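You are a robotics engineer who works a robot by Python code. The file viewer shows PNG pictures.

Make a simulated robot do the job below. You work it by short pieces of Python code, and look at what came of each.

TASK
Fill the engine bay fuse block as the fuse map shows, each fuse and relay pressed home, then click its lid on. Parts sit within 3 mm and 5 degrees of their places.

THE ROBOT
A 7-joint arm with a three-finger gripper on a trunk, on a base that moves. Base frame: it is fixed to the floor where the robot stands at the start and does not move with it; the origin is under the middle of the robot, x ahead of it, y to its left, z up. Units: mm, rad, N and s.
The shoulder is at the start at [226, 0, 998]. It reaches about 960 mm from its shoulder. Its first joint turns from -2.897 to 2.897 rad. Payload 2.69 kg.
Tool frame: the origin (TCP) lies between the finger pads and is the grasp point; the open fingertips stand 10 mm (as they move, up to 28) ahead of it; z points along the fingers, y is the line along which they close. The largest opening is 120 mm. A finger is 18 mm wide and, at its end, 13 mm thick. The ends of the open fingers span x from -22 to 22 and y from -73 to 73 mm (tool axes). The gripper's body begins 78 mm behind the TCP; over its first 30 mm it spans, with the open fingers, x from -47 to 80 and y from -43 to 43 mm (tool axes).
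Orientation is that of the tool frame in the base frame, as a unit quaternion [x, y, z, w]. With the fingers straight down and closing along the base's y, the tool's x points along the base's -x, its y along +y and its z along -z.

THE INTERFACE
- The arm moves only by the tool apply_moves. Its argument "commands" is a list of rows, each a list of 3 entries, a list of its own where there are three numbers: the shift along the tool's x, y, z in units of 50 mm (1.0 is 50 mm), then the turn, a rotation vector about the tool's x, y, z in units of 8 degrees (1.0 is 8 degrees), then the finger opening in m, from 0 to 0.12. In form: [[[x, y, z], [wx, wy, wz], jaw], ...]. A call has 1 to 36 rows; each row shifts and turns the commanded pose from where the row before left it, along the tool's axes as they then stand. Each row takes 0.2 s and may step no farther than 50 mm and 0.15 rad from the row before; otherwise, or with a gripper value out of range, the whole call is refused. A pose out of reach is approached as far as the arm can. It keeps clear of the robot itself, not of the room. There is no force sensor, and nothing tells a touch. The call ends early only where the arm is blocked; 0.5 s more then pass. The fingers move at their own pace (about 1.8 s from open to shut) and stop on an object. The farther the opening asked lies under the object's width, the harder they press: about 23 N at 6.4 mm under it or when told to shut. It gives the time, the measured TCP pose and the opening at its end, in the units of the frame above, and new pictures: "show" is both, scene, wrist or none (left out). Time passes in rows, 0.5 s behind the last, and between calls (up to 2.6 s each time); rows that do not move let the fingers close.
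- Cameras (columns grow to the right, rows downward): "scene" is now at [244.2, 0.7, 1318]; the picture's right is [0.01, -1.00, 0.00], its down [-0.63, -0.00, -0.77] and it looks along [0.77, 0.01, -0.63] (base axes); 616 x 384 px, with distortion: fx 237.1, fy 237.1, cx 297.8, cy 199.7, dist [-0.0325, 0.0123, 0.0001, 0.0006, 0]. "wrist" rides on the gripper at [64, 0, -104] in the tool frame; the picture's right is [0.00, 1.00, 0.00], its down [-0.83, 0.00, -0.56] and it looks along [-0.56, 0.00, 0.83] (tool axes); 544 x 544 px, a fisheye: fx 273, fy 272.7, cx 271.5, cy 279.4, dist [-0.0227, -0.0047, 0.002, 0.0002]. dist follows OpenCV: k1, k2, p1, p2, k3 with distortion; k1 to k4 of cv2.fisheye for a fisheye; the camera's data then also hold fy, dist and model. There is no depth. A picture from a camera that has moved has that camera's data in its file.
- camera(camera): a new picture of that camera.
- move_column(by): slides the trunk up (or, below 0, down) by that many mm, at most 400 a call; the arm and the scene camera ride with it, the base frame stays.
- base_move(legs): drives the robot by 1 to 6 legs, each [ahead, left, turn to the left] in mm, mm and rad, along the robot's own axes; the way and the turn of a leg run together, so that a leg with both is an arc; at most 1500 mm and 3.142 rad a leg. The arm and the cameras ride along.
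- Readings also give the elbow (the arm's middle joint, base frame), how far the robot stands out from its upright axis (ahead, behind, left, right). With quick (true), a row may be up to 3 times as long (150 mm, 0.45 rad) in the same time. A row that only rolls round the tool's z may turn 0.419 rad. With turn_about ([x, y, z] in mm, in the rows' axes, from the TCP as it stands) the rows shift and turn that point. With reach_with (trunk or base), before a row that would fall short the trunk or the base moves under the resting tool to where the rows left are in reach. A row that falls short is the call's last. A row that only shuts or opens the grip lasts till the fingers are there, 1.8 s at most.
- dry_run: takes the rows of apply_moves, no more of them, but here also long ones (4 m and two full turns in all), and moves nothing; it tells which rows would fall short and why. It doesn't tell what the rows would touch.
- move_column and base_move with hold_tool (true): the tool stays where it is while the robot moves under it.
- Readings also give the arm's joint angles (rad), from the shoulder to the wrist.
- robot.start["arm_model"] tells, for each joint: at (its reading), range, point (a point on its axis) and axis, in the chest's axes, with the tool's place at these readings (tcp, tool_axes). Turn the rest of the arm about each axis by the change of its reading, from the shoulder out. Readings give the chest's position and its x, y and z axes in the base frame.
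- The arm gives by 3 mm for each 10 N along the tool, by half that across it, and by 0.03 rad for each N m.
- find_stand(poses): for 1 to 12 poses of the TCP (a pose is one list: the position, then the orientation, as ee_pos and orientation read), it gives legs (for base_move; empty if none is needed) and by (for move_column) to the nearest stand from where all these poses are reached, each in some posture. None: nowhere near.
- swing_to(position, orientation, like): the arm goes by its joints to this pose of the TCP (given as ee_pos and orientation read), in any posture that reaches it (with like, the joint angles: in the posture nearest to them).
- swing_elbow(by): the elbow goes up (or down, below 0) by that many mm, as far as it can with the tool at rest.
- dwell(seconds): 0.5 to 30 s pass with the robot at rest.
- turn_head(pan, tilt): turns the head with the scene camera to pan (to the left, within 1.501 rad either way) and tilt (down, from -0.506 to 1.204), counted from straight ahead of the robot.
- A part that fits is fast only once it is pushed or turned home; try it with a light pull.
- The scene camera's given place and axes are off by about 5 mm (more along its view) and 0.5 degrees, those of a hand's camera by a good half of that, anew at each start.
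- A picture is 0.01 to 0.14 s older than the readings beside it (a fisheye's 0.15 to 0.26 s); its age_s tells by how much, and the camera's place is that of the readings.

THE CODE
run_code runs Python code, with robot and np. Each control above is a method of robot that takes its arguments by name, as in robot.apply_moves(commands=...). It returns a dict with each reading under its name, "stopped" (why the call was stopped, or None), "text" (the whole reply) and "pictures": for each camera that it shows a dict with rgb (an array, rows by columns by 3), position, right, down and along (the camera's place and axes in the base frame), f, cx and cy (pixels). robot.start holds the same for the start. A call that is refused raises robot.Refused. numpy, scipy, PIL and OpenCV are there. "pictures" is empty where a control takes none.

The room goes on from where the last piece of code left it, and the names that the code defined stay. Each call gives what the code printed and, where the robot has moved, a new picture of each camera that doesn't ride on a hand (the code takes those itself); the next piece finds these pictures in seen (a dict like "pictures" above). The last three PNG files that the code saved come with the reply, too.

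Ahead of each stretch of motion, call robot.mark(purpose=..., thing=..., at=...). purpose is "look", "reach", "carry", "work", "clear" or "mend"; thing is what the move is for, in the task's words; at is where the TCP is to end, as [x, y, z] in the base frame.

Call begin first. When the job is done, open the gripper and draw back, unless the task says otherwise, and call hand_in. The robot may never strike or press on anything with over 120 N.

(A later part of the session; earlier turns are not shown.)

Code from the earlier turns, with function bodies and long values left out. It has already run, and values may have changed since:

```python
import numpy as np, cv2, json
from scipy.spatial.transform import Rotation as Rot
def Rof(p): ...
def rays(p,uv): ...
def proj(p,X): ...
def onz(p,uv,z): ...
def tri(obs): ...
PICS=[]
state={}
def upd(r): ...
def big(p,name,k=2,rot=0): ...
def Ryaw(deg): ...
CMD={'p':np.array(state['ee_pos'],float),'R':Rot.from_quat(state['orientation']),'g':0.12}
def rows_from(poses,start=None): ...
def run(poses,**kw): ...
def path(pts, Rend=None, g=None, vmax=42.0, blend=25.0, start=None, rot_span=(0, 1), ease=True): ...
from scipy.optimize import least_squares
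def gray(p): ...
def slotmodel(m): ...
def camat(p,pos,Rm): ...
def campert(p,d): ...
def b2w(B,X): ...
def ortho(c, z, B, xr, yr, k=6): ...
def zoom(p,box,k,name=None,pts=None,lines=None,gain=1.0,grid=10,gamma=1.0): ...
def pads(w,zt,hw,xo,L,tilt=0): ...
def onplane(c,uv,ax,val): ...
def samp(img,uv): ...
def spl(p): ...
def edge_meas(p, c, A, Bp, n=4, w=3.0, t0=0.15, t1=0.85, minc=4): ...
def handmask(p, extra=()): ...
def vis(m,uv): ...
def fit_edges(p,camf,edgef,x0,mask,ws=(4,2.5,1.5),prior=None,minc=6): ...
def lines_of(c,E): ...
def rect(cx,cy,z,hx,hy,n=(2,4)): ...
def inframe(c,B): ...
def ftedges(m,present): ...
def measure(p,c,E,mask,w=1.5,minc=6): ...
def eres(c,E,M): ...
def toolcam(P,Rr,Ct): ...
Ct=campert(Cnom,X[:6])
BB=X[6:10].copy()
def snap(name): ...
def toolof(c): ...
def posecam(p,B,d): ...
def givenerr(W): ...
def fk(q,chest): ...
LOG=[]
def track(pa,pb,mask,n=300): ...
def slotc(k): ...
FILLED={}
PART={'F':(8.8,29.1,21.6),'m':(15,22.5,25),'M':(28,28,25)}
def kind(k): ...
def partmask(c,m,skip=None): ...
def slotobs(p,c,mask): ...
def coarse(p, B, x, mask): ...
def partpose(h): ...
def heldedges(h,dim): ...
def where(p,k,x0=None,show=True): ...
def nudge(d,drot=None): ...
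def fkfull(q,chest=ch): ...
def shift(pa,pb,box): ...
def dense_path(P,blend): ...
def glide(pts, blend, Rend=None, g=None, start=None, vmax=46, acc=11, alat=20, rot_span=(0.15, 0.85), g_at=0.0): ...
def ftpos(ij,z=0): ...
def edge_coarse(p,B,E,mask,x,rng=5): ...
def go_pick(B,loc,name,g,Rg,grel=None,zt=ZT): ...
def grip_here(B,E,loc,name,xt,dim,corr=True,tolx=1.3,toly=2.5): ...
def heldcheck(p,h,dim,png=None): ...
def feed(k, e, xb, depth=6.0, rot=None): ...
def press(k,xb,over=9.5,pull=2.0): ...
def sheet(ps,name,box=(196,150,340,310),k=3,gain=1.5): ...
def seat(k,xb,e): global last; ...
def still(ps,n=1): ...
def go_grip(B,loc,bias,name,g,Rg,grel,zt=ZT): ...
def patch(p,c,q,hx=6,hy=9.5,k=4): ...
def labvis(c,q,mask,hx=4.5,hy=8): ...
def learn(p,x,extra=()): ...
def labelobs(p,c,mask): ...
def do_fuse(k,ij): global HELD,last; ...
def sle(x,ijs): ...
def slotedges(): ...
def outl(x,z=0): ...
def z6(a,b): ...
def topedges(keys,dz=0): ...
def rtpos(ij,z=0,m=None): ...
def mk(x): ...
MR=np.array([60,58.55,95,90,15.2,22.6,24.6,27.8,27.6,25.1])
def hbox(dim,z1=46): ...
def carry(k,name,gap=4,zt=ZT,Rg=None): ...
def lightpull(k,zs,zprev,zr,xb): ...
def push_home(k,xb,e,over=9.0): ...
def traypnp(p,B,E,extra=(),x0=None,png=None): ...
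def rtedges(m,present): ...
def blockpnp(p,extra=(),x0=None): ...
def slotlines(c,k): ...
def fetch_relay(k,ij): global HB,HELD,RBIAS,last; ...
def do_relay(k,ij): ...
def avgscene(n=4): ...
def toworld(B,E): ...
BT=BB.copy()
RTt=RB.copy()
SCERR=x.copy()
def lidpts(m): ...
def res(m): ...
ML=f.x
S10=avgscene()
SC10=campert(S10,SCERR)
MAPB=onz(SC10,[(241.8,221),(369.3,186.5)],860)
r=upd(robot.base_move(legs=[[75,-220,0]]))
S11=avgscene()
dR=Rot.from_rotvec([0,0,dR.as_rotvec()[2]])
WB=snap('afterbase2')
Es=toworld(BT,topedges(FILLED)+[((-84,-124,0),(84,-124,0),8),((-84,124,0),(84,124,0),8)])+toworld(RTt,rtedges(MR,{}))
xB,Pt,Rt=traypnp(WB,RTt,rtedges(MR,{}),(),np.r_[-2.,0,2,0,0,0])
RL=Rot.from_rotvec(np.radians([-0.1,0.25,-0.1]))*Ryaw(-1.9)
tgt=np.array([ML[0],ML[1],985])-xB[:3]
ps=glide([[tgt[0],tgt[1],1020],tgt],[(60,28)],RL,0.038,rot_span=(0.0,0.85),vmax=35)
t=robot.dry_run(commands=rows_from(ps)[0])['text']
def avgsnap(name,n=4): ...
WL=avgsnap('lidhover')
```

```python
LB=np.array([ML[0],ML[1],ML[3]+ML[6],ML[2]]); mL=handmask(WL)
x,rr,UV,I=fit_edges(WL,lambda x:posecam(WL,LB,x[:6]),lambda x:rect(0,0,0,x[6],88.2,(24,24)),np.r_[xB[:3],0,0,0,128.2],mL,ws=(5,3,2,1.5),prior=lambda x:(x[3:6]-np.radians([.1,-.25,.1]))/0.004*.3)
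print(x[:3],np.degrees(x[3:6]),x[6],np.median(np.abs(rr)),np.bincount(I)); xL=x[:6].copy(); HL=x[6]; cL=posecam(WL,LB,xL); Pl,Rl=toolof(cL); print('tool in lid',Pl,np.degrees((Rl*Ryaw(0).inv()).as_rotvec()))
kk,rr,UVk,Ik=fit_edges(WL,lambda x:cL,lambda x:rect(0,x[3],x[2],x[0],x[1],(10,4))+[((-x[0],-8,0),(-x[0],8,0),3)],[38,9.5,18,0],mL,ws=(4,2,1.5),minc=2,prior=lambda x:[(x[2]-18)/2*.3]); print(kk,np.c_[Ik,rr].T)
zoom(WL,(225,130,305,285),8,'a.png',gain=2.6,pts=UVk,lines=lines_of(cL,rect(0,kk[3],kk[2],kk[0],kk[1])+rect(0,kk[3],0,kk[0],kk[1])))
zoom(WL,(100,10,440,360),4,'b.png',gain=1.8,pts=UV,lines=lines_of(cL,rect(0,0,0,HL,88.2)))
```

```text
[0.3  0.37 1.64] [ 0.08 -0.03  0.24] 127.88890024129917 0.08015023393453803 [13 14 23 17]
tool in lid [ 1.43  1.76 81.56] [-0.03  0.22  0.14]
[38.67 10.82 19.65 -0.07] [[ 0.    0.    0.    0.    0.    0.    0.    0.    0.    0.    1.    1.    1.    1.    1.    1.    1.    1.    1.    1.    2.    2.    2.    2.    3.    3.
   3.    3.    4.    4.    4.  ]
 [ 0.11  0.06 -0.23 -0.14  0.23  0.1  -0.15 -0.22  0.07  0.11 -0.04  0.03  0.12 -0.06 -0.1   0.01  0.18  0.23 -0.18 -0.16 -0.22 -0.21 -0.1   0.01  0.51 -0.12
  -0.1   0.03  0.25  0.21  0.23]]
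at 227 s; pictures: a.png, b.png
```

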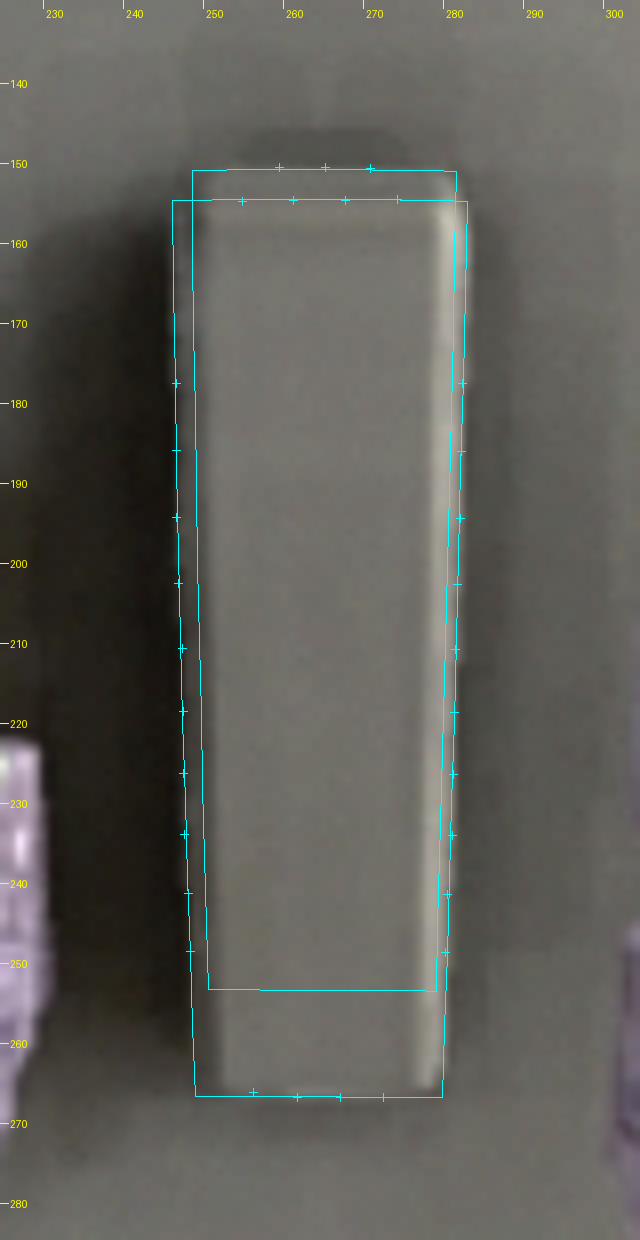

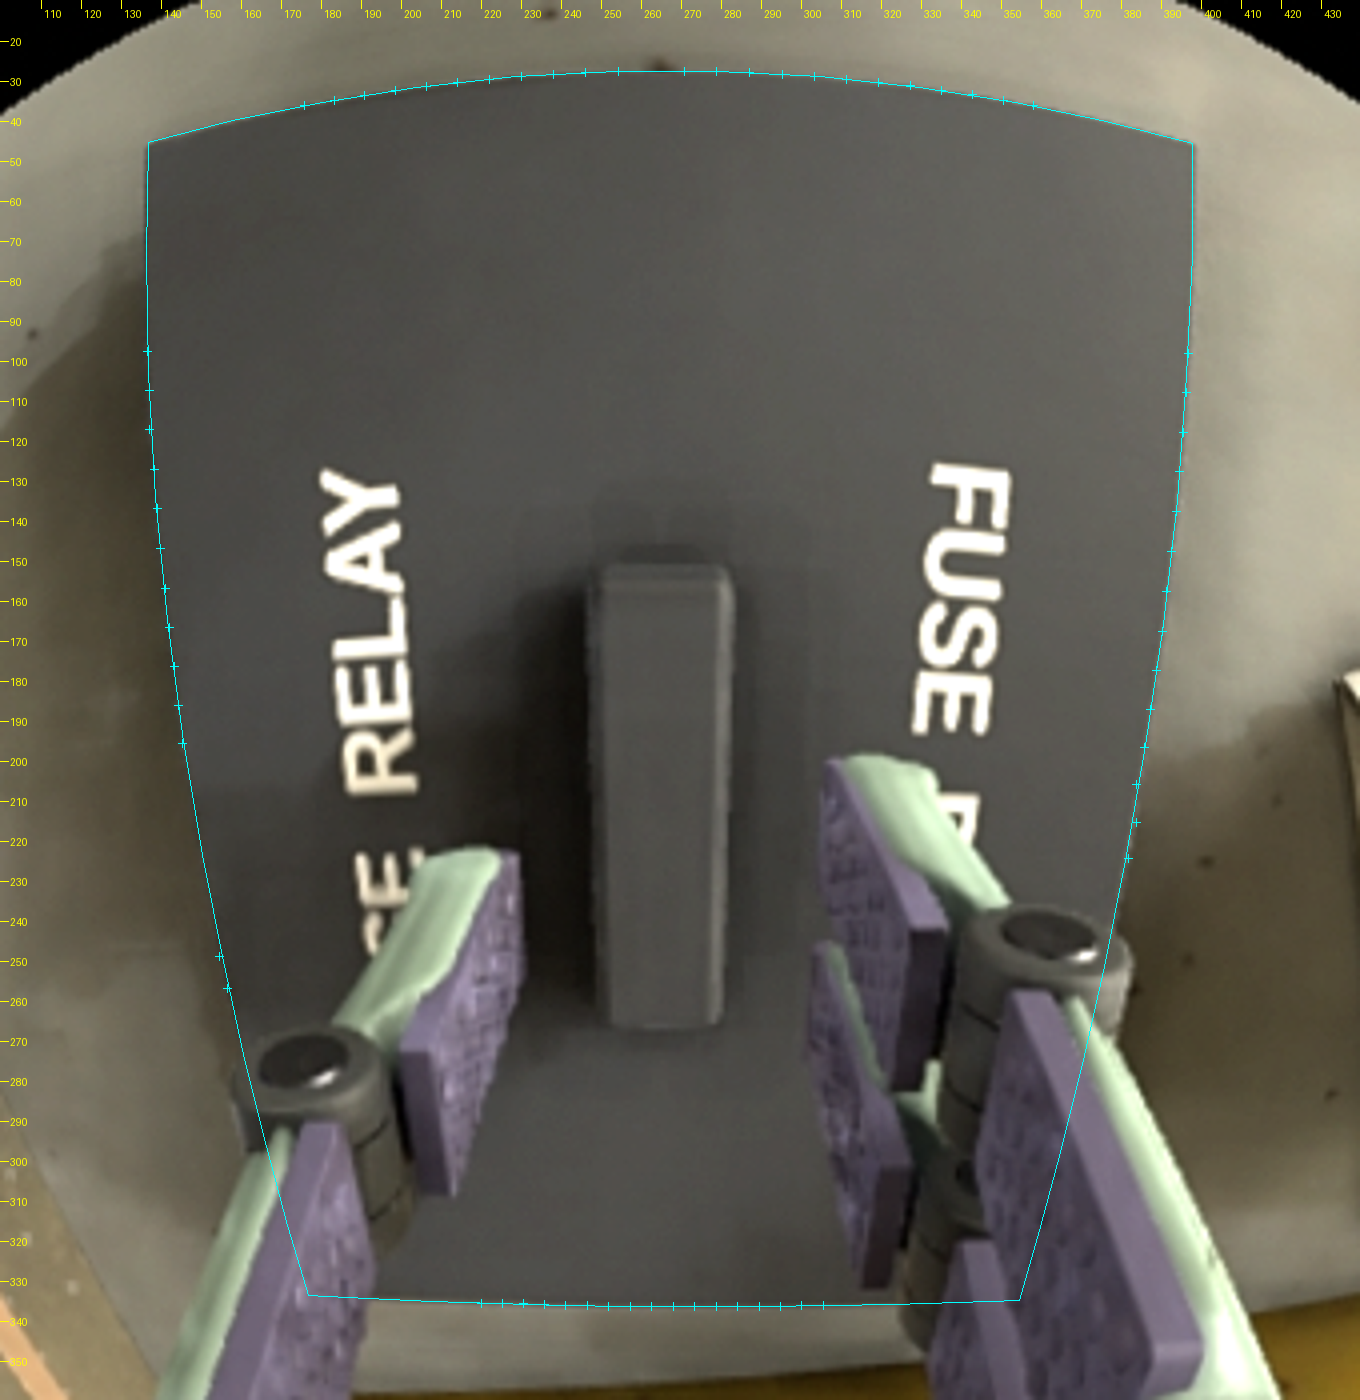

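```python
LT=[]
for uv in [(189,135),(191,152),(192,172),(194,190),(343,133),(341,152),(339,168),(337,186)]:
    q=onz(cL,uv,0)[0]; LT.append((q,patch(WL,cL,q,7,9)))
def textobs(p,c,mask):
    X3=[];UV=[]
    for q,T in LT:
        if not labvis(c,q,mask,7,9): continue
        I=patch(p,c,q,9,11); R_=cv2.matchTemplate(I,T[4:-4,4:-4],cv2.TM_CCOEFF_NORMED); i,j=np.unravel_index(R_.argmax(),R_.shape)
        if R_[i,j]<0.8 or i in(0,R_.shape[0]-1) or j in(0,R_.shape[1]-1): continue
        sub=lambda a,b,cc:0.5*(a-cc)/(a-2*b+cc)
        dx=(i+sub(*R_[i-1:i+2,j])-(R_.shape[0]-1)/2)/4; dy=(j+sub(*R_[i,j-1:j+2])-(R_.shape[1]-1)/2)/4
        X3.append(q); UV.append(proj(c,q+[dx,dy,0])[0])
    return np.array(X3).reshape(-1,3),np.array(UV).reshape(-1,2)
def lidcam(x): return toolcam(np.array(x[:3]),Rot.from_rotvec(x[3:6])*Ryaw(0),Ct)
def lidpose(p,x0):
    # the tool's pose in the lid's frame (origin: middle of the lid's top)
    m=handmask(p); x=np.array(x0,float); E=rect(0,0,0,HL,88.2,(30,24))
    for wd in (5,3,2,1.5):
        c=lidcam(x); M=measure(p,c,E,m,w=wd,minc=5); X3,UV=textobs(p,c,m)
        f=least_squares(lambda x:np.r_[(proj(lidcam(x),X3)-UV).ravel(),eres(lidcam(x),E,M)],x,loss='soft_l1',f_scale=.25,x_scale='jac'); x=f.x
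    print(p['name'],'tool in lid',x[:3],np.degrees(x[3:]),'text',len(X3),'edges',np.bincount(M[0]),'med',np.median(np.abs(f.fun)).round(2)); return x
Rlb=Rot.from_euler('z',LB[3])
tgt=CMD['p']+Rlb.apply(np.array([0,0,30.8])-Pl); RL2=Rot.from_rotvec(Rlb.apply(-(Rl*Ryaw(0).inv()).as_rotvec()))*CMD['R']
ps=glide([[tgt[0],tgt[1],tgt[2]+30],tgt],[(10,10)],RL2,acc=9,rot_span=(0,0.6))
run(still(ps)+[(tgt,RL2,0.0)]); upd(robot.dwell(seconds=0.5))
WG=avgsnap('lidgrip'); xG=lidpose(WG,[0,0,30.8,0,0,0]); zoom(WG,(0,0,544,420),3,'w.png',gain=1.8,grid=20,lines=lines_of(lidcam(xG),rect(0,0,0,HL,88.2)))
print(state['joint angles'],state['elbow'])
```

```text
t 228.8 rows 7 cmd [1142.25 -393.71  932.32] ee [1140.6, -394.1, 934.3] err [-1.65 -0.39  1.98] rot err [ 0.08 -0.03  0.31] grip 22.0 stopped None
lidgrip tool in lid [-0.24  0.22 30.83] [-0.12  0.02  0.18] text 8 edges [15 16  0  8] med 0.11
[-0.344, 1.796, 1.405, 1.22, 1.414, 1.799, 2.257] [902.0, -137.5, 1080.1]
at 229 s; pictures: scene, w.png
```

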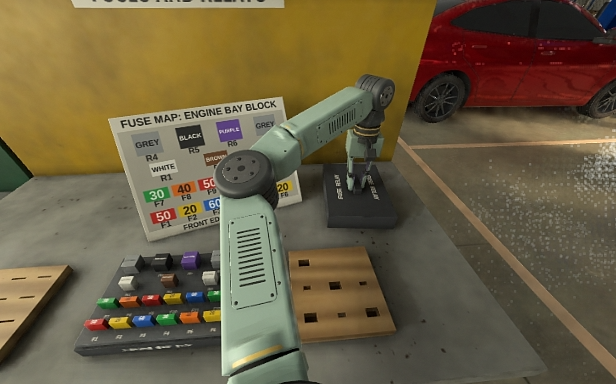

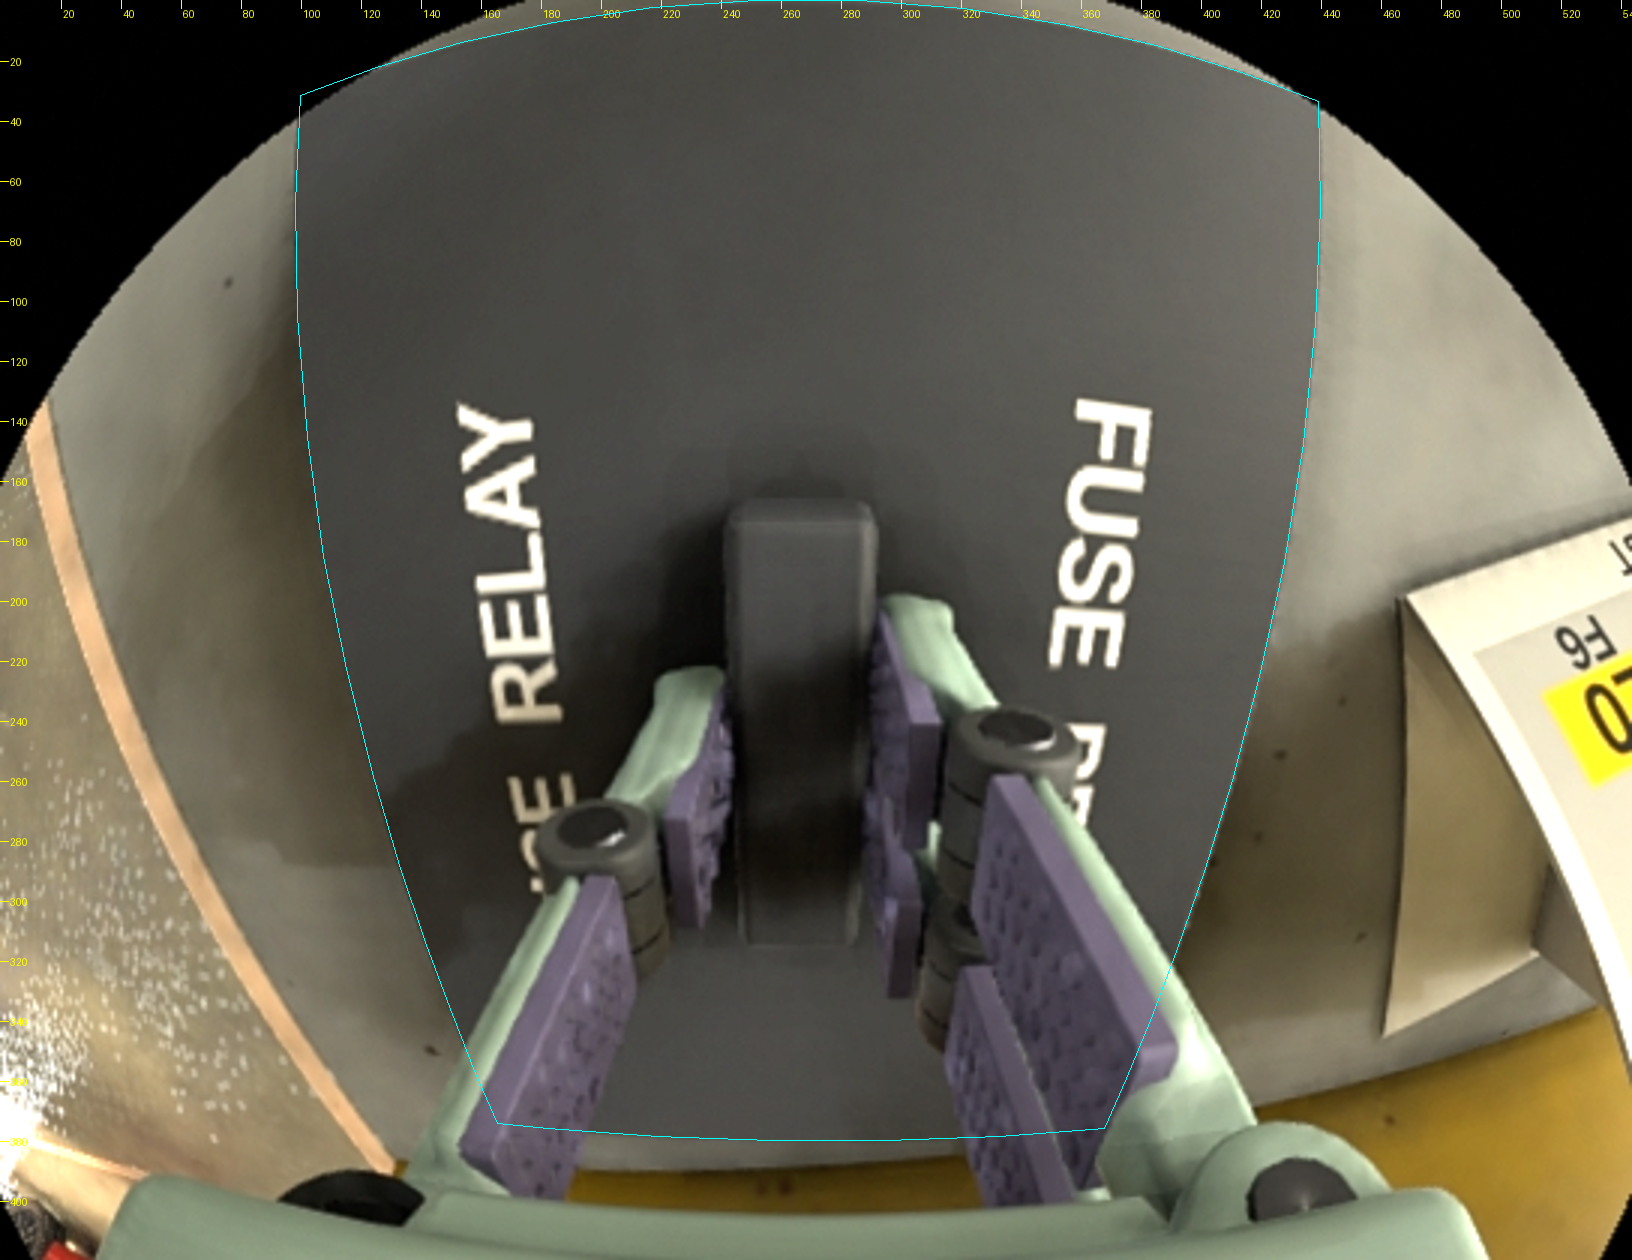

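```python
HLID=43.5
Rtl=Rot.from_rotvec(xG[3:])*Ryaw(0)                    # tool in lid
Rlid=Rot.from_euler('z',BT[3]+np.pi/2)                   # lid in world when on the block
Rerr=Rot.from_rotvec(np.radians([0.05,-0.2,0.2]))       # the usual landing error
RP=Rerr.inv()*Rlid*Rtl
tgt=b2w(BT,[0,0,7+HLID])+Rlid.apply(xG[:3])-np.array([-1.2,-0.3,1.9]); print(tgt,np.degrees((RP*Ryaw(0).inv()).as_rotvec()))
P0=CMD['p'].copy()
ps=glide([[P0[0],P0[1],985],[880,-370,1035],[tgt[0],tgt[1],1040],tgt],[(30,50),(130,160),(60,24)],RP,vmax=34,acc=8,alat=12,rot_span=(0.22,0.80))
def segdist(Pq,A,Bq):
    t=np.clip(((Pq-A)@(Bq-A))/((Bq-A)@(Bq-A)),0,1); return np.linalg.norm(Pq-(A+t[:,None]*(Bq-A)),axis=1)
per=np.concatenate([np.linspace(a,b,30) for a,b,n in rect(0,0,0,128.5,88.5)])
for P,Rr,g in ps:
    Q=(Rr*Ryaw(0).inv()).apply(per)+P; inb=Rot.from_euler('z',-BT[3]).apply(Q-BT[:3])
    over=((abs(inb[:,0])<80)&(abs(inb[:,1])<118)).any()
    print(P,round(np.degrees((Rr*Ryaw(0).inv()).as_rotvec()[2]),1),'map',round(segdist(Q[:,:2],MAPB[0,:2],MAPB[1,:2]).min()),'rim z',round(P[2]+1.9-30.8-HLID),'over parts' if over else '')
print(len(ps),robot.dry_run(commands=rows_from(ps)[0])['text'])
```

```text
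[810.42  20.33 983.69] [ 0.02  0.11 94.77]
[1142.25 -393.71  938.08] -2.1 map 68 rim z 866 
[1142.25 -393.71  951.44] -2.1 map 68 rim z 879 
[1138.8  -393.4   969.43] -2.1 map 68 rim z 897 
[1124.3  -392.08  983.74] -2.1 map 67 rim z 911 
[1098.24 -389.73  993.3 ] -2.1 map 65 rim z 921 
[1065.94 -386.81  999.55] -1.8 map 63 rim z 927 
[1033.49 -383.88 1005.74] 4.4 map 51 rim z 933 
[1001.07 -380.79 1011.91] 10.6 map 38 rim z 940 
[ 969.54 -374.19 1017.84] 16.8 map 64 rim z 945 
[ 941.25 -362.26 1023.04] 23.0 map 94 rim z 951 
[ 916.61 -344.95 1027.41] 29.2 map 110 rim z 955 
[ 895.57 -322.38 1030.98] 35.4 map 112 rim z 959 
[ 878.25 -294.82 1033.72] 41.5 map 104 rim z 961 
[ 865.28 -264.4  1035.56] 47.7 map 101 rim z 963 
[ 856.1  -232.58 1036.65] 53.9 map 95 rim z 964 over parts
[ 849.71 -200.05 1037.18] 60.1 map 89 rim z 965 over parts
[ 843.89 -167.42 1037.6 ] 66.3 map 84 rim z 965 over parts
[ 838.07 -134.78 1038.01] 72.5 map 80 rim z 966 over parts
[ 832.25 -102.14 1038.43] 78.7 map 78 rim z 966 over parts
[ 826.43  -69.5  1038.85] 84.9 map 78 rim z 966 over parts
[ 820.62  -36.88 1039.25] 91.1 map 80 rim z 967 over parts
[ 815.57   -8.53 1037.45] 94.8 map 80 rim z 965 over parts
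[ 812.04   11.28 1030.97] 94.8 map 79 rim z 959 
[ 810.5    19.91 1019.82] 94.8 map 80 rim z 947 
[ 810.42   20.33 1002.81] 94.8 map 80 rim z 930 
[810.42  20.33 989.45] 94.8 map 80 rim z 917 
[810.42  20.33 983.69] 94.8 map 80 rim z 911 
27 every row is in reach
at 229 s; pictures: scene
```

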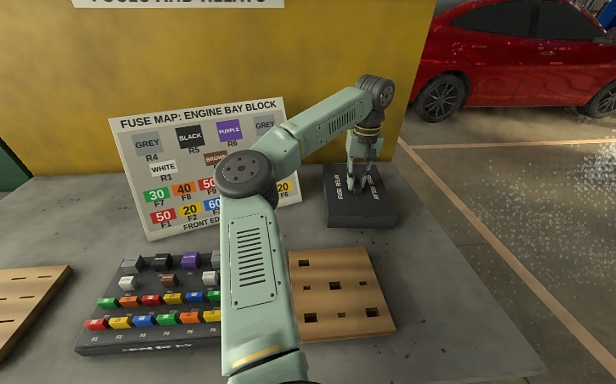

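```python
ps=glide([[P0[0],P0[1],985],[880,-370,1035],[tgt[0],tgt[1],1040],tgt],[(30,50),(130,160),(60,24)],RP,vmax=34,acc=8,alat=12,rot_span=(0.29,0.81))
cl=min(segdist(((Rr*Ryaw(0).inv()).apply(per)+P)[:,:2],MAPB[0,:2],MAPB[1,:2]).min() for P,Rr,g in ps); print(len(ps),cl); assert cl>55
robot.mark(purpose='carry',thing='lid onto the fuse block',at=[810.4,20.3,967.])
r=run(ps); upd(robot.dwell(seconds=0.6)); print(state['joint angles'],state['elbow'],state['ee_pos'],state['orientation'])
WH=avgsnap('lidover'); xH=lidpose(WH,xG); big(WH,'w.png')
S12=avgscene(6); zoom(S12,(40,200,290,384),6,'b.png',gain=1.8)
```

```text
27 54.92534726938174
Traceback (most recent call last):
  File "code76", line 3, in <module>
    cl=min(segdist(((Rr*Ryaw(0).inv()).apply(per)+P)[:,:2],MAPB[0,:2],MAPB[1,:2]).min() for P,Rr,g in ps); print(len(ps),cl); assert cl>55
                                                                                                                                     ^^^^^
AssertionError
at 229 s; pictures: none, as the robot has not moved
```

```python
robot.mark(purpose='carry',thing='lid onto the fuse block',at=[810.4,20.3,967.])
r=run(ps); upd(robot.dwell(seconds=0.6)); print(state['joint angles'],state['elbow'],state['ee_pos'],state['orientation'])
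WH=avgsnap('lidover'); xH=lidpose(WH,xG); big(WH,'w.png')
S12=avgscene(6); zoom(S12,(40,200,290,384),6,'b.png',gain=1.8)
```

```text
t 235.3 rows 27 cmd [810.42  20.33 983.69] ee [808.0, 19.1, 984.2] err [-2.42 -1.23  0.51] rot err [ 0.06 -0.24 -0.14] grip 22.0 stopped None
[-1.943, 1.897, 1.091, 2.124, 1.03, 1.773, 1.166] [467.3, 102.2, 1130.0] [808.0, 19.2, 984.4] [0.735, -0.678, 0.001, -0.001]
lidover tool in lid [-0.11  0.17 30.25] [-0.05  0.14  0.17] text 8 edges [20 16  0  9] med 0.1
at 236 s; pictures: scene, w.png, b.png
```

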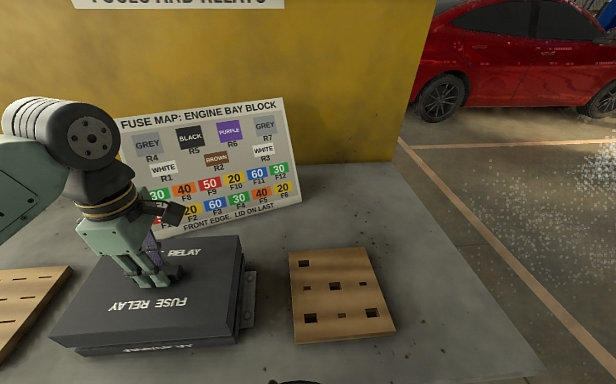

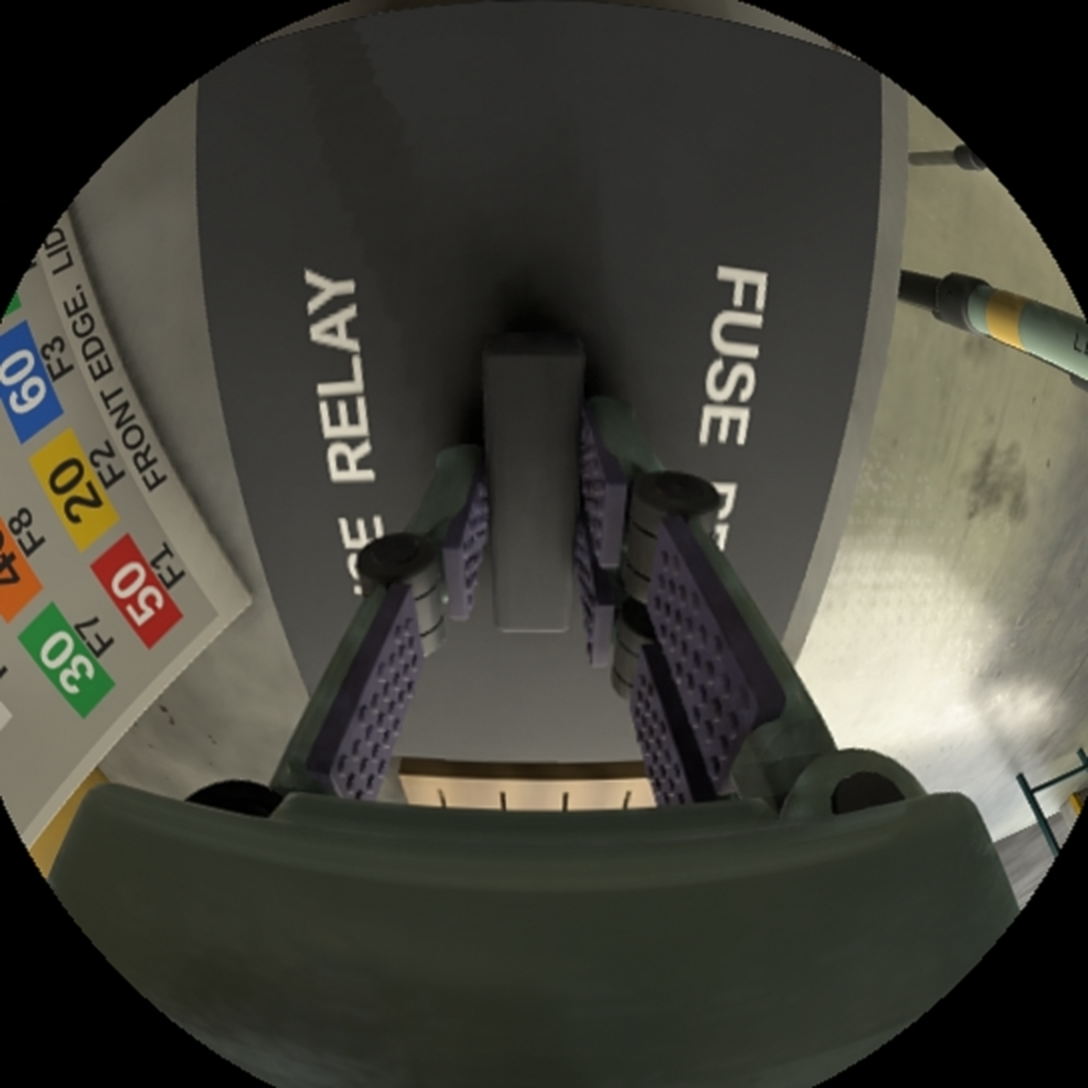

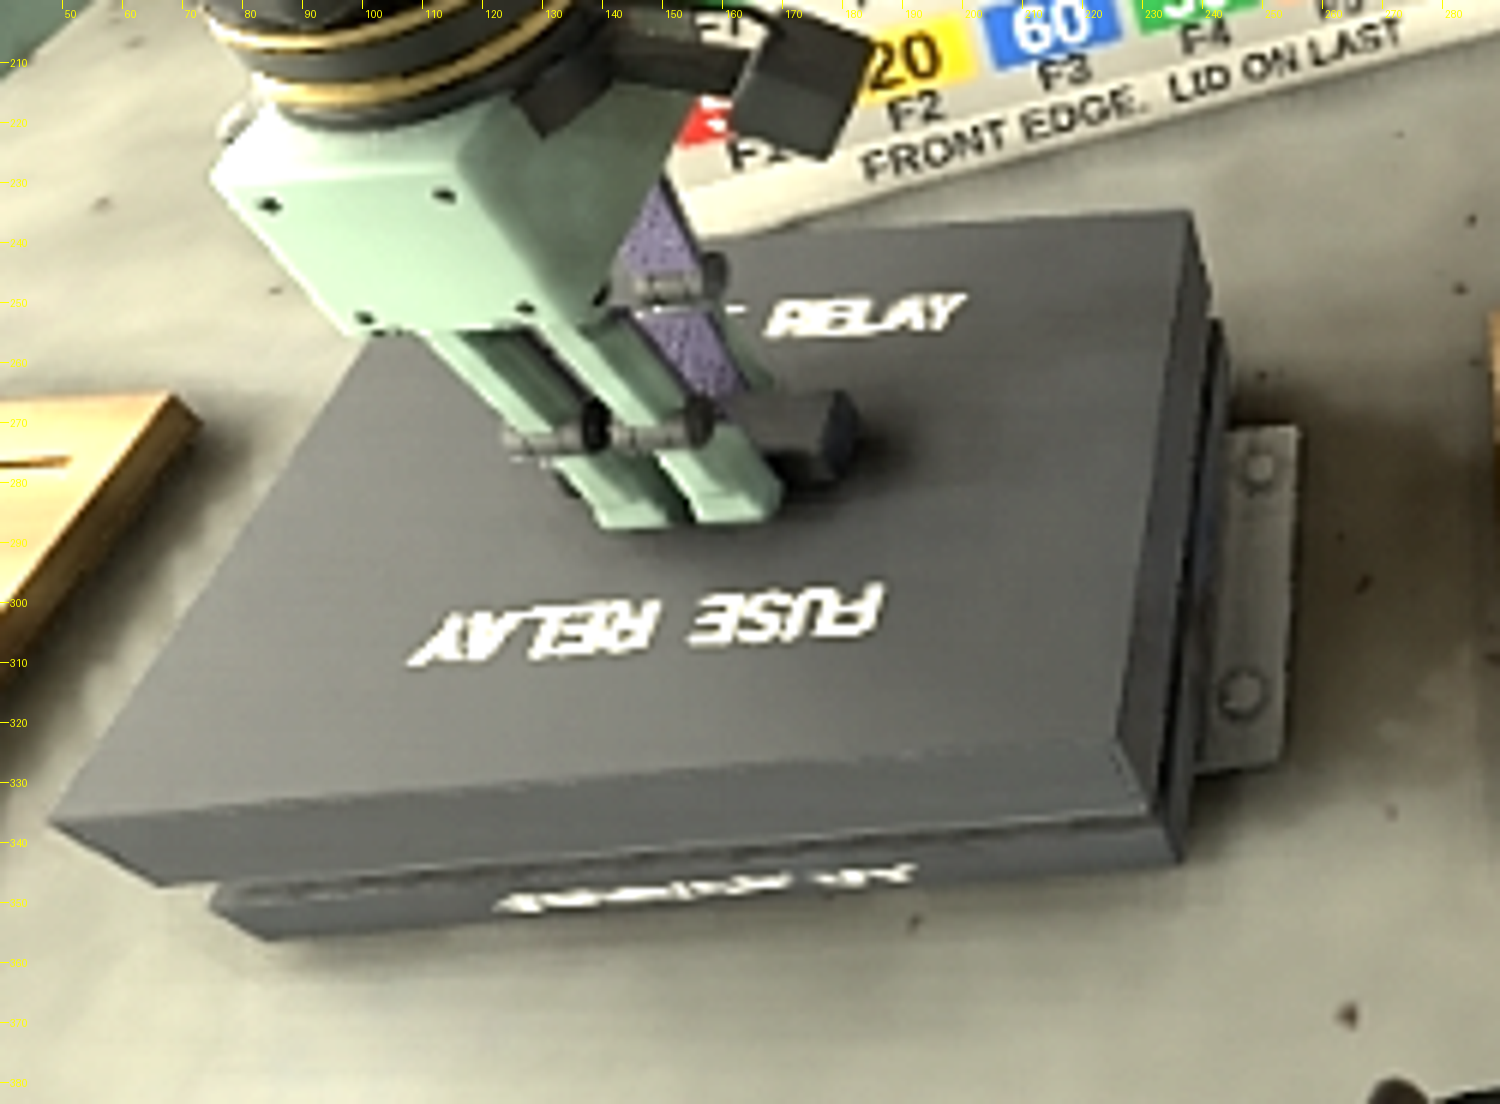

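```python
byname={p['name']:p for p in PICS}; XL={l[0]:l[3] for l in LOG if l[4]=='B'}
refs=['blk2','F1near','F7hover','F8hover','F3hover','F9hover','F4hover','F10hover','F11hover','F9pull','F10pull','R1hover','R2hover','R2pull','R5hover','R4hover']
XL['blk2']=np.r_[1.4,-0.63,-0.17,np.radians([-0.1,-0.15,-0.11])]
RC={n:posecam(byname[n],BB,XL[n]) for n in refs}; RM={n:handmask(byname[n],hbox(PART['M'])) for n in refs}
Rb=Rot.from_euler('z',BT[3]); A_,B_=Rb.inv().apply(MAPB-BT[:3]); u_=(B_-A_)/np.linalg.norm(B_-A_); nb=np.array([-u_[1],u_[0],0]); nb*=np.sign(nb[0])
x0=np.r_[np.array(state['ee_pos'])-WH['cmd'][0],np.radians([0.05,-0.2,0.1])]; cH=posecam(WH,BT,x0)
def plane(lean,off): v=nb*np.sin(lean)+np.array([0,0,np.cos(lean)]); return A_+nb*off,v,np.cross(u_,v)
def hit(c,uv,pl): d=rays(c,uv); t=((pl[0]-c['position'])@pl[2])/(d@pl[2]); return c['position']+d*t[:,None]
def ppatch(p,c,q,v,h,k=2):
    a=np.arange(-h,h+.01,1/k); Aa,Bb=np.meshgrid(a,a); uv=proj(c,q+Aa.reshape(-1,1)*u_+Bb.reshape(-1,1)*v).reshape(Aa.shape+(2,)).astype(np.float32)
    return cv2.GaussianBlur(cv2.remap(gray(p),uv[...,0],uv[...,1],cv2.INTER_CUBIC),(0,0),1.2)
F=np.array([(13,185),(16,197),(29,183),(46,178),(52,197),(60,215),(69,233),(33,240),(40,254),(54,232),(63,289),(73,300),(86,282),(31,324),(39,338),(49,320),(14,267),(38,152),(120,300),(47,270)],float)
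def match(n,q,v,T,h=9,s=6):
    p=byname[n];c=RC[n]
    if not all(vis(RM[n],w) for w in proj(c,[q+a*u_+b*v for a in(-h,h) for b in(-h,h)])): return None
    R_=cv2.matchTemplate(ppatch(p,c,q,v,h+s),T,cv2.TM_CCOEFF_NORMED); i,j=np.unravel_index(R_.argmax(),R_.shape)
    if R_[i,j]<0.88 or i in(0,R_.shape[0]-1) or j in(0,R_.shape[1]-1): return None
    sub=lambda a,b,cc:0.5*(a-cc)/(a-2*b+cc)
    db=(i+sub(*R_[i-1:i+2,j])-(R_.shape[0]-1)/2)/2; da=(j+sub(*R_[i,j-1:j+2])-(R_.shape[1]-1)/2)/2
    return proj(c,q+da*u_+db*v)[0]
best=None
for lean in np.radians([20,25,30,35,40,45,50]):
    pl=plane(lean,0); Q=hit(cH,F,pl); cnt=sum(match(n,q,pl[1],ppatch(WH,cH,q,pl[1],9)) is not None for q in Q[::2] for n in refs[::2]); print(round(np.degrees(lean)),cnt,end='; ')
    if best is None or cnt>best[0]: best=(cnt,lean)
pl=plane(best[1],0); Q=hit(cH,F,pl); OBS=[]
for f_,q in zip(F,Q):
    T=ppatch(WH,cH,q,pl[1],9); o=[(n,match(n,q,pl[1],T)) for n in refs]; o=[a for a in o if a[1] is not None]
    if len(o)>=4:
        Xq,rs=tri([(RC[n],uv) for n,uv in o]); OBS.append((f_,Xq,o)); print(f_,len(o),Xq,np.abs(rs).mean().round(2),proj(cH,Xq)[0]-f_)
```

```text
20 35; 25 36; 30 36; 35 36; 40 37; 45 35; 50 31; [ 46. 178.] 5 [219.72 -39.18 -27.02] 0.23 [-0.79  1.93]
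[ 52. 197.] 7 [214.83 -18.11 -25.48] 0.16 [-0.69  1.99]
[ 60. 215.] 9 [208.7    2.4  -25.37] 0.24 [-0.42  1.86]
[ 69. 233.] 14 [202.4   23.36 -25.32] 0.19 [-0.31  1.87]
[ 40. 254.] 6 [220.51  27.48   9.41] 0.31 [-0.18  1.97]
[ 54. 232.] 9 [211.62  15.09 -12.34] 0.23 [-0.29  1.93]
[ 63. 289.] 14 [206.87  69.67   7.95] 0.19 [-0.01  1.7 ]
[ 73. 300.] 14 [200.78  84.92   6.01] 0.18 [0.01 1.64]
[ 86. 282.] 15 [190.89  76.21 -14.61] 0.15 [-0.12  1.56]
[ 31. 324.] 5 [228.61  78.98  54.14] 0.2 [0.17 1.57]
[ 39. 338.] 4 [225.03  95.07  56.62] 0.22 [0.15 1.59]
[ 49. 320.] 9 [217.66  87.38  37.03] 0.28 [0.23 1.65]
[120. 300.] 10 [166.99 113.4  -33.25] 0.15 [-0.01  1.31]
[ 47. 270.] 6 [220.89  46.77   4.72] 2.2 [1.48 0.11]
at 236 s; pictures: none, as the robot has not moved
```

```python
OB=[o for o in OBS if tuple(o[0])!=(47.,270.)]
# bench edge as a line in the block frame
pts=[]
for n in refs:
    c=RC[n]; M=measure(byname[n],c,[((-168,-200,-44.5),(-168,200,-44.5),40)],RM[n],w=7,minc=12)
    if len(M[0]): Xq=onz(c,M[2],-44.5); pts.append(Xq); print(n,c['position'],len(Xq),np.median(Xq[:,0]).round(2),end=' | ')
pts=np.concatenate(pts); f=least_squares(lambda a:a[0]+a[1]*pts[:,1]-pts[:,0],[-168,0],loss='soft_l1',f_scale=.3); ED=f.x; print('\nedge',ED[0],np.degrees(ED[1]),np.median(np.abs(f.fun)))
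EE=[((ED[0]-200*ED[1],-200,-44.5),(ED[0]+200*ED[1],200,-44.5),30)]
def overpose(p,feat,x0,sig=0.003):
    m=handmask(p); x=x0.copy(); X3=np.array([o[1] for o in OB]); RP0=np.radians([0.05,-0.2,0.1])
    for wd in (5,2):
        M=measure(p,posecam(p,BT,x),EE,m,w=wd,minc=12)
        f=least_squares(lambda x:np.r_[(proj(posecam(p,BT,x),X3)-feat).ravel(),0.5*eres(posecam(p,BT,x),EE,M),(x[3:]-RP0)/sig*.2],x,loss='soft_l1',f_scale=.25,x_scale='jac'); x=f.x
    return x,np.median(np.abs(f.fun))
def lidinblock(p,x,xl):
    P,Rr=toolof(posecam(p,BT,x)); Rl=Rr*(Rot.from_rotvec(xl[3:])*Ryaw(0)).inv(); top=P-Rl.apply(xl[:3])
    return top+Rl.apply([0,0,-HLID]),np.degrees((Rl*Rot.from_euler('z',-90,degrees=True)).as_rotvec())
for sig in (0.001,0.003,0.01):
    xO,md=overpose(WH,np.array([o[0] for o in OB]),x0,sig); print(sig,xO[:3],np.degrees(xO[3:]),md.round(2),'lid rim centre',*lidinblock(WH,xO,xH))
print('by readings',*lidinblock(WH,x0,xH))
# scene camera: fix it on the block's base and the tray, then fit the lid's top and rim
def lidedges(l,top=True):
    Rl=Rot.from_rotvec(l[3:6]); f=lambda *q:Rl.apply(q)+l[:3]; a,b=88.3,128.2
    return [(f(-a,-b,HLID),f(-a,b,HLID),14),(f(-a,-b,HLID),f(a,-b,HLID),10),(f(-a,b,HLID),f(40,b,HLID),8),(f(a,-b,HLID),f(a,0,HLID),8),(f(-a,b,0),f(-a,b,HLID),2),(f(a,-b,0),f(a,-b,HLID),3),(f(-a,-b,0),f(a,-b,0),10),(f(-a,-b,0),f(-a,b,0),12)]
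cS=inframe(campert(S12,SCERR),BT)
base=[((-88.5,-128.5,-44.5),(-88.5,128.5,-44.5),14),((-88.5,-128.5,-44.5),(-88.5,-128.5,-10),2),((-88.5,128.5,-44.5),(-88.5,128.5,-10),2),((-88.5,-128.5,-44.5),(88.5,-128.5,-44.5),10),((88.5,-128.5,-44.5),(88.5,-128.5,-10),2)]
db,rr,UVb,_=fit_edges(S12,lambda x:cS,lambda x:[(np.array(a)+[x[0],x[1],0],np.array(b)+[x[0],x[1],0],n) for a,b,n in base],[0,0],None,ws=(2,1.5),minc=4); print('base offset',db,np.median(np.abs(rr)))
l,rr,UVl,I=fit_edges(S12,lambda x:cS,lidedges,[0,0,6,0,0,0],None,ws=(2.5,2,1.5),minc=4,prior=lambda l:np.r_[l[3:5]/0.002*.3,(l[2]-6)/1*.3]); print('lid by scene',l[:3],np.degrees(l[3:]),np.median(np.abs(rr)),np.bincount(I))
zoom(S12,(40,225,270,365),6,'b.png',gain=1.8,lines=lines_of(cS,lidedges(l)+base))
```

```text
blk2 [-10.61  52.52 187.15] 15 -168.01 | F1near [-60.1   33.88 151.96] 16 -168.06 | F7hover [-25.7   34.53 151.14] 12 -167.3 | F8hover [-24.61  -5.06 155.2 ] 20 -167.32 | F3hover [-61.79 -42.9  159.41] 14 -167.97 | F9hover [-25.55 -42.52 160.25] 18 -167.22 | F4hover [-60.87 -79.47 155.  ] 14 -168.0 | F10hover [-24.86 -79.41 156.79] 19 -167.12 | F11hover [ -26.09 -119.29  160.98] 16 -167.26 | F9pull [-24.81 -41.84 134.46] 19 -166.8 | F10pull [-25.35 -79.31 134.93] 23 -166.9 | R1hover [ 12.23  15.22 152.19] 19 -166.82 | R2hover [ 10.45 -61.04 151.14] 23 -165.75 | R2pull [ 10.65 -61.11 134.95] 27 -165.85 | R5hover [ 56.57 -32.5  152.64] 27 -167.36 | R4hover [ 57.2   25.65 150.57] 19 -168.43 | 
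edge -167.29328451289595 -0.1197102707576675 0.5530704800710282
0.001 [-1.76  0.39  1.21] [ 0.03 -0.22  0.19] 0.06 lid rim centre [-0.44  0.73  6.9 ] [ 0.1  -0.08  0.01]
0.003 [-1.57 -0.11  1.36] [ 0.03 -0.18  0.33] 0.05 lid rim centre [-0.34  0.21  7.04] [ 0.1  -0.05  0.15]
0.01 [-1.42 -0.36  1.45] [ 0.04 -0.14  0.39] 0.05 lid rim centre [-0.25 -0.03  7.13] [ 0.11 -0.01  0.21]
by readings [-1.24 -0.7   6.39] [ 0.12 -0.07 -0.08]
base offset [ 0.58 -2.51] 0.34433510159397784
lid by scene [-3.97 -1.22 10.13] [-0.9   0.11 -0.49] 0.3818541881938936 [14 10  8  8  2  3 10 12]
at 236 s; pictures: b.png
```

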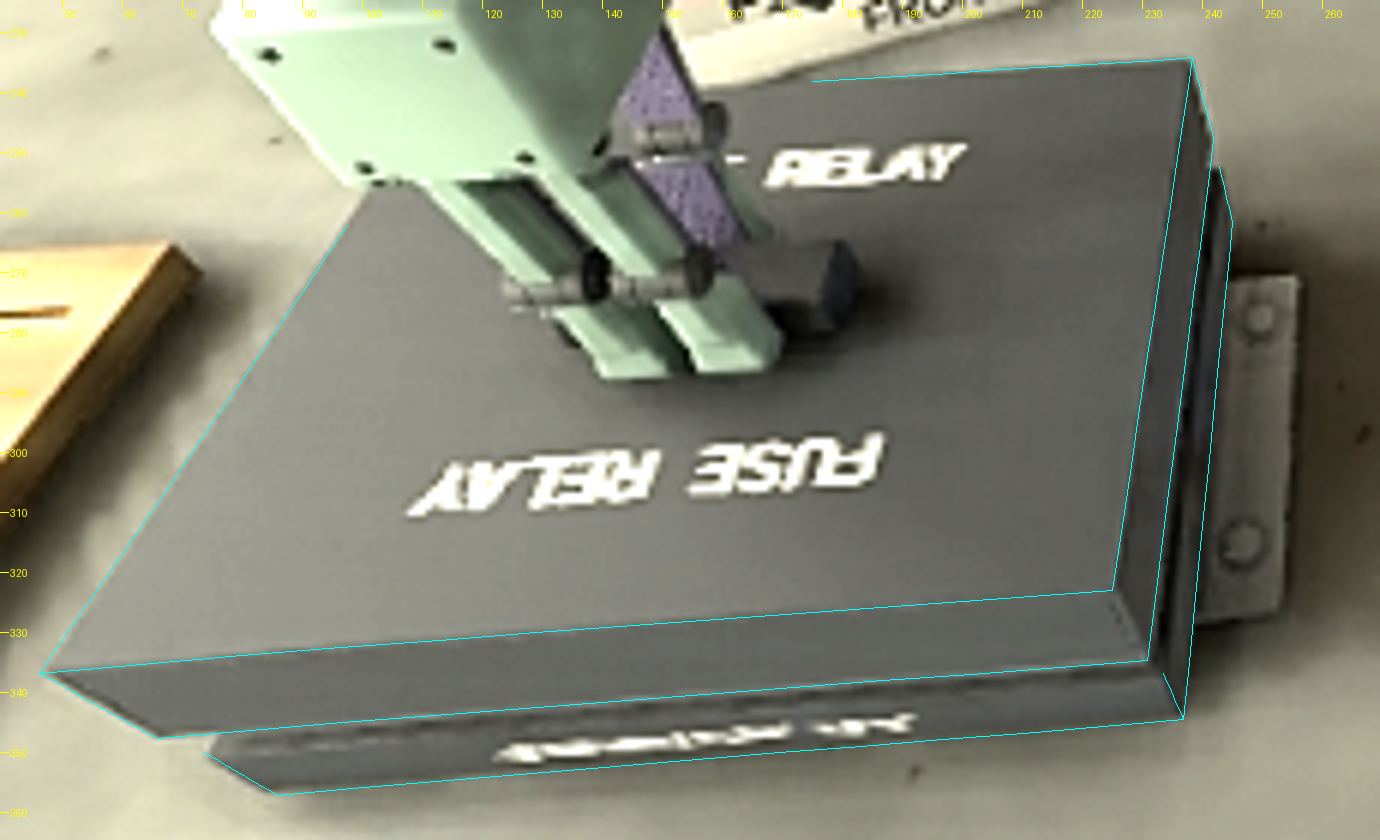

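```python
FT_=[(o[1],ppatch(WH,posecam(WH,BT,xO),o[1],pl[1],9)) for o in OB]
xO,_=overpose(WH,np.array([o[0] for o in OB]),x0,0.003); cO=posecam(WH,BT,xO)
FT_=[(o[1],ppatch(WH,cO,hit(cO,o[0],(o[1],None,pl[2]))[0],pl[1],9)) for o in OB]
def lidcheck(name,xg):
    global OB
    p=avgsnap(name,3); xl=lidpose(p,xH); x=xg.copy(); x[2]=state['ee_pos'][2]-CMD['p'][2]+0.5
    RC['now']=posecam(p,BT,x); RM['now']=handmask(p); byname['now']=p
    got=[(o,match('now',q,pl[1],T)) for o,(q,T) in zip(OB,FT_)]; got=[g for g in got if g[1] is not None]
    keep=OB; OB=[g[0] for g in got]; x,md=overpose(p,np.array([g[1] for g in got]),x); OB=keep
    c,ro=lidinblock(p,x,xl); print(name,len(got),'pose err',x[:3],np.degrees(x[3:]),'med',md.round(2),'| rim centre',c,'rot',ro); return x,c,ro
robot.mark(purpose='work',thing='set the lid over the block rim',at=[811,20.3,971.])
P1,Rn=nudge([0.55,0.0,-3.5],[-0.1,0.05,-0.08]); P2=P1-[0,0,4.5]; P3=P2-[0,0,4.5]
r=run([(P1,Rn,0.0),(P2,Rn,0.0),(P3,Rn,0.0)]); upd(robot.dwell(seconds=0.5))
xO2,cc,ro=lidcheck('lidin',xO)
S13=avgscene(4); zoom(S13,(40,225,270,365),6,'b.png',gain=1.8)
```

```text
t 237.5 rows 3 cmd [810.97  20.38 971.19] ee [809.8, 19.8, 971.5] err [-1.17 -0.58  0.31] rot err [-0.32 -0.14  0.1 ] grip 22.0 stopped None
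lidin tool in lid [-0.1   0.16 30.23] [-0.04  0.15  0.16] text 8 edges [20 16  0  9] med 0.11
lidin 12 pose err [-1.64 -0.54  1.29] [-0.16 -0.21  0.36] med 0.04 | rim centre [ 0.05 -0.58 -5.51] rot [-0.18 -0.02  0.1 ]
at 238 s; pictures: scene, b.png
```

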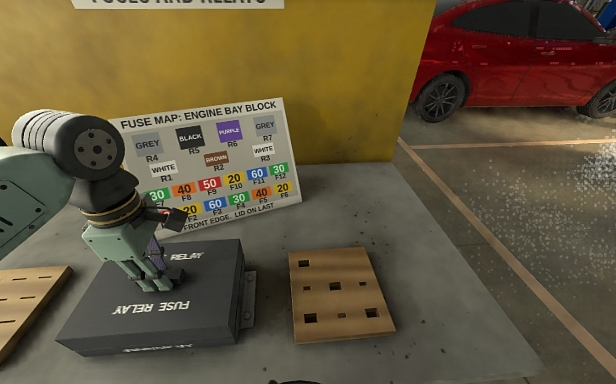

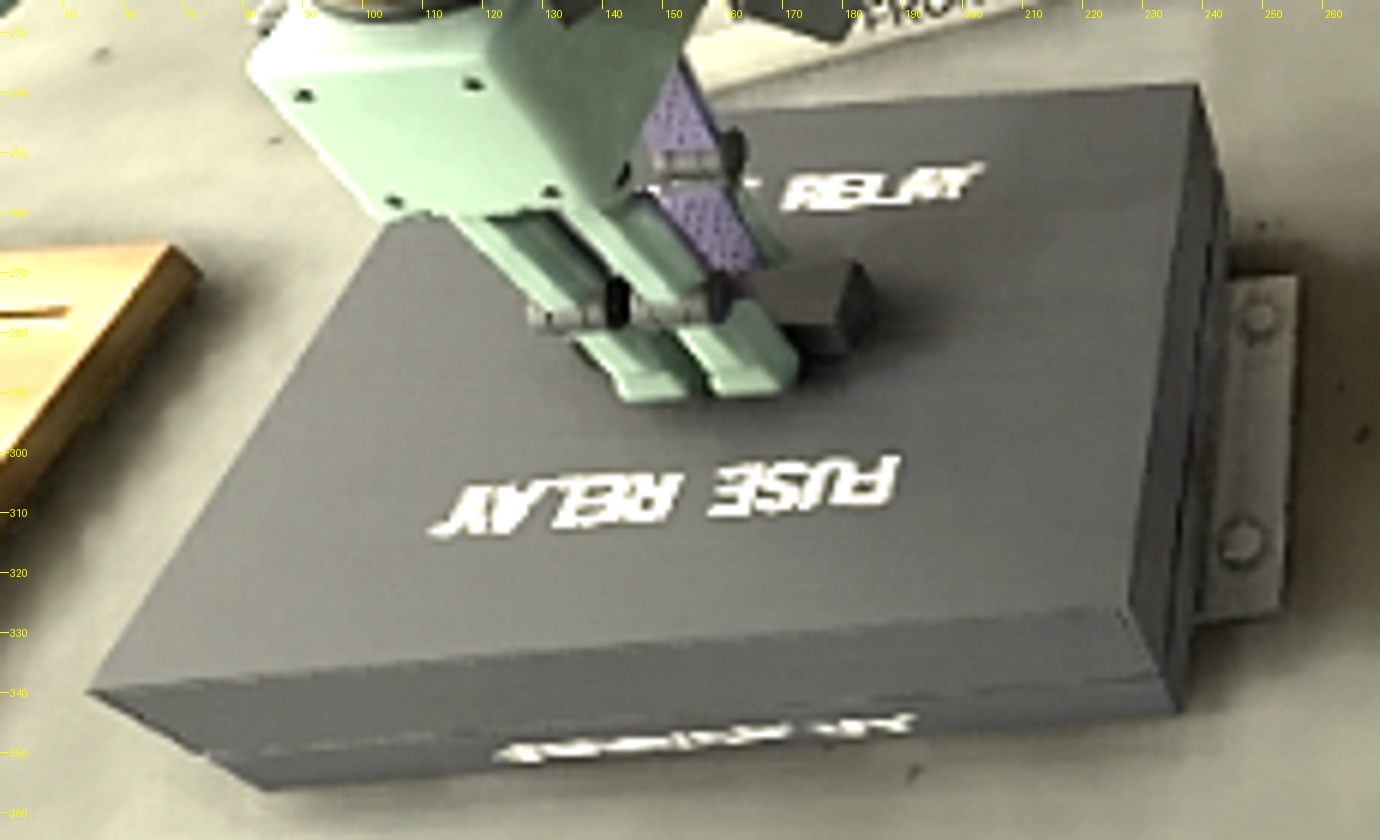

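```python
robot.mark(purpose='work',thing='press the lid home',at=[811,20.4,966.5])
P,Rn=nudge([0,0.2,-16.5])
r=run(path([P],Rn,vmax=4.2,ease=False)); upd(robot.dwell(seconds=0.6)); print(state['ee_pos'])
xO3,cc,ro=lidcheck('lidpress',xO2)
S14=avgscene(4); zoom(S14,(40,225,270,365),6,'b.png',gain=1.8)
```

```text
t 239.0 rows 4 cmd [810.95  20.57 954.69] ee [809.2, 19.0, 968.9] err [-1.75 -1.57 14.21] rot err [ 0.1  -0.69 -0.06] grip 22.0 stopped None
[809.2, 19.1, 968.8]
lidpress tool in lid [ 0.15  0.39 28.99] [-0.47  0.33  0.2 ] text 8 edges [20 16  0  8] med 0.07
lidpress 12 pose err [-1.67 -1.49 14.17] [ 0.12 -0.56  0.28] med 0.05 | rim centre [ 0.1  -1.02 -7.89] rot [ 0.25  0.04 -0.01]
at 240 s; pictures: scene, b.png
```

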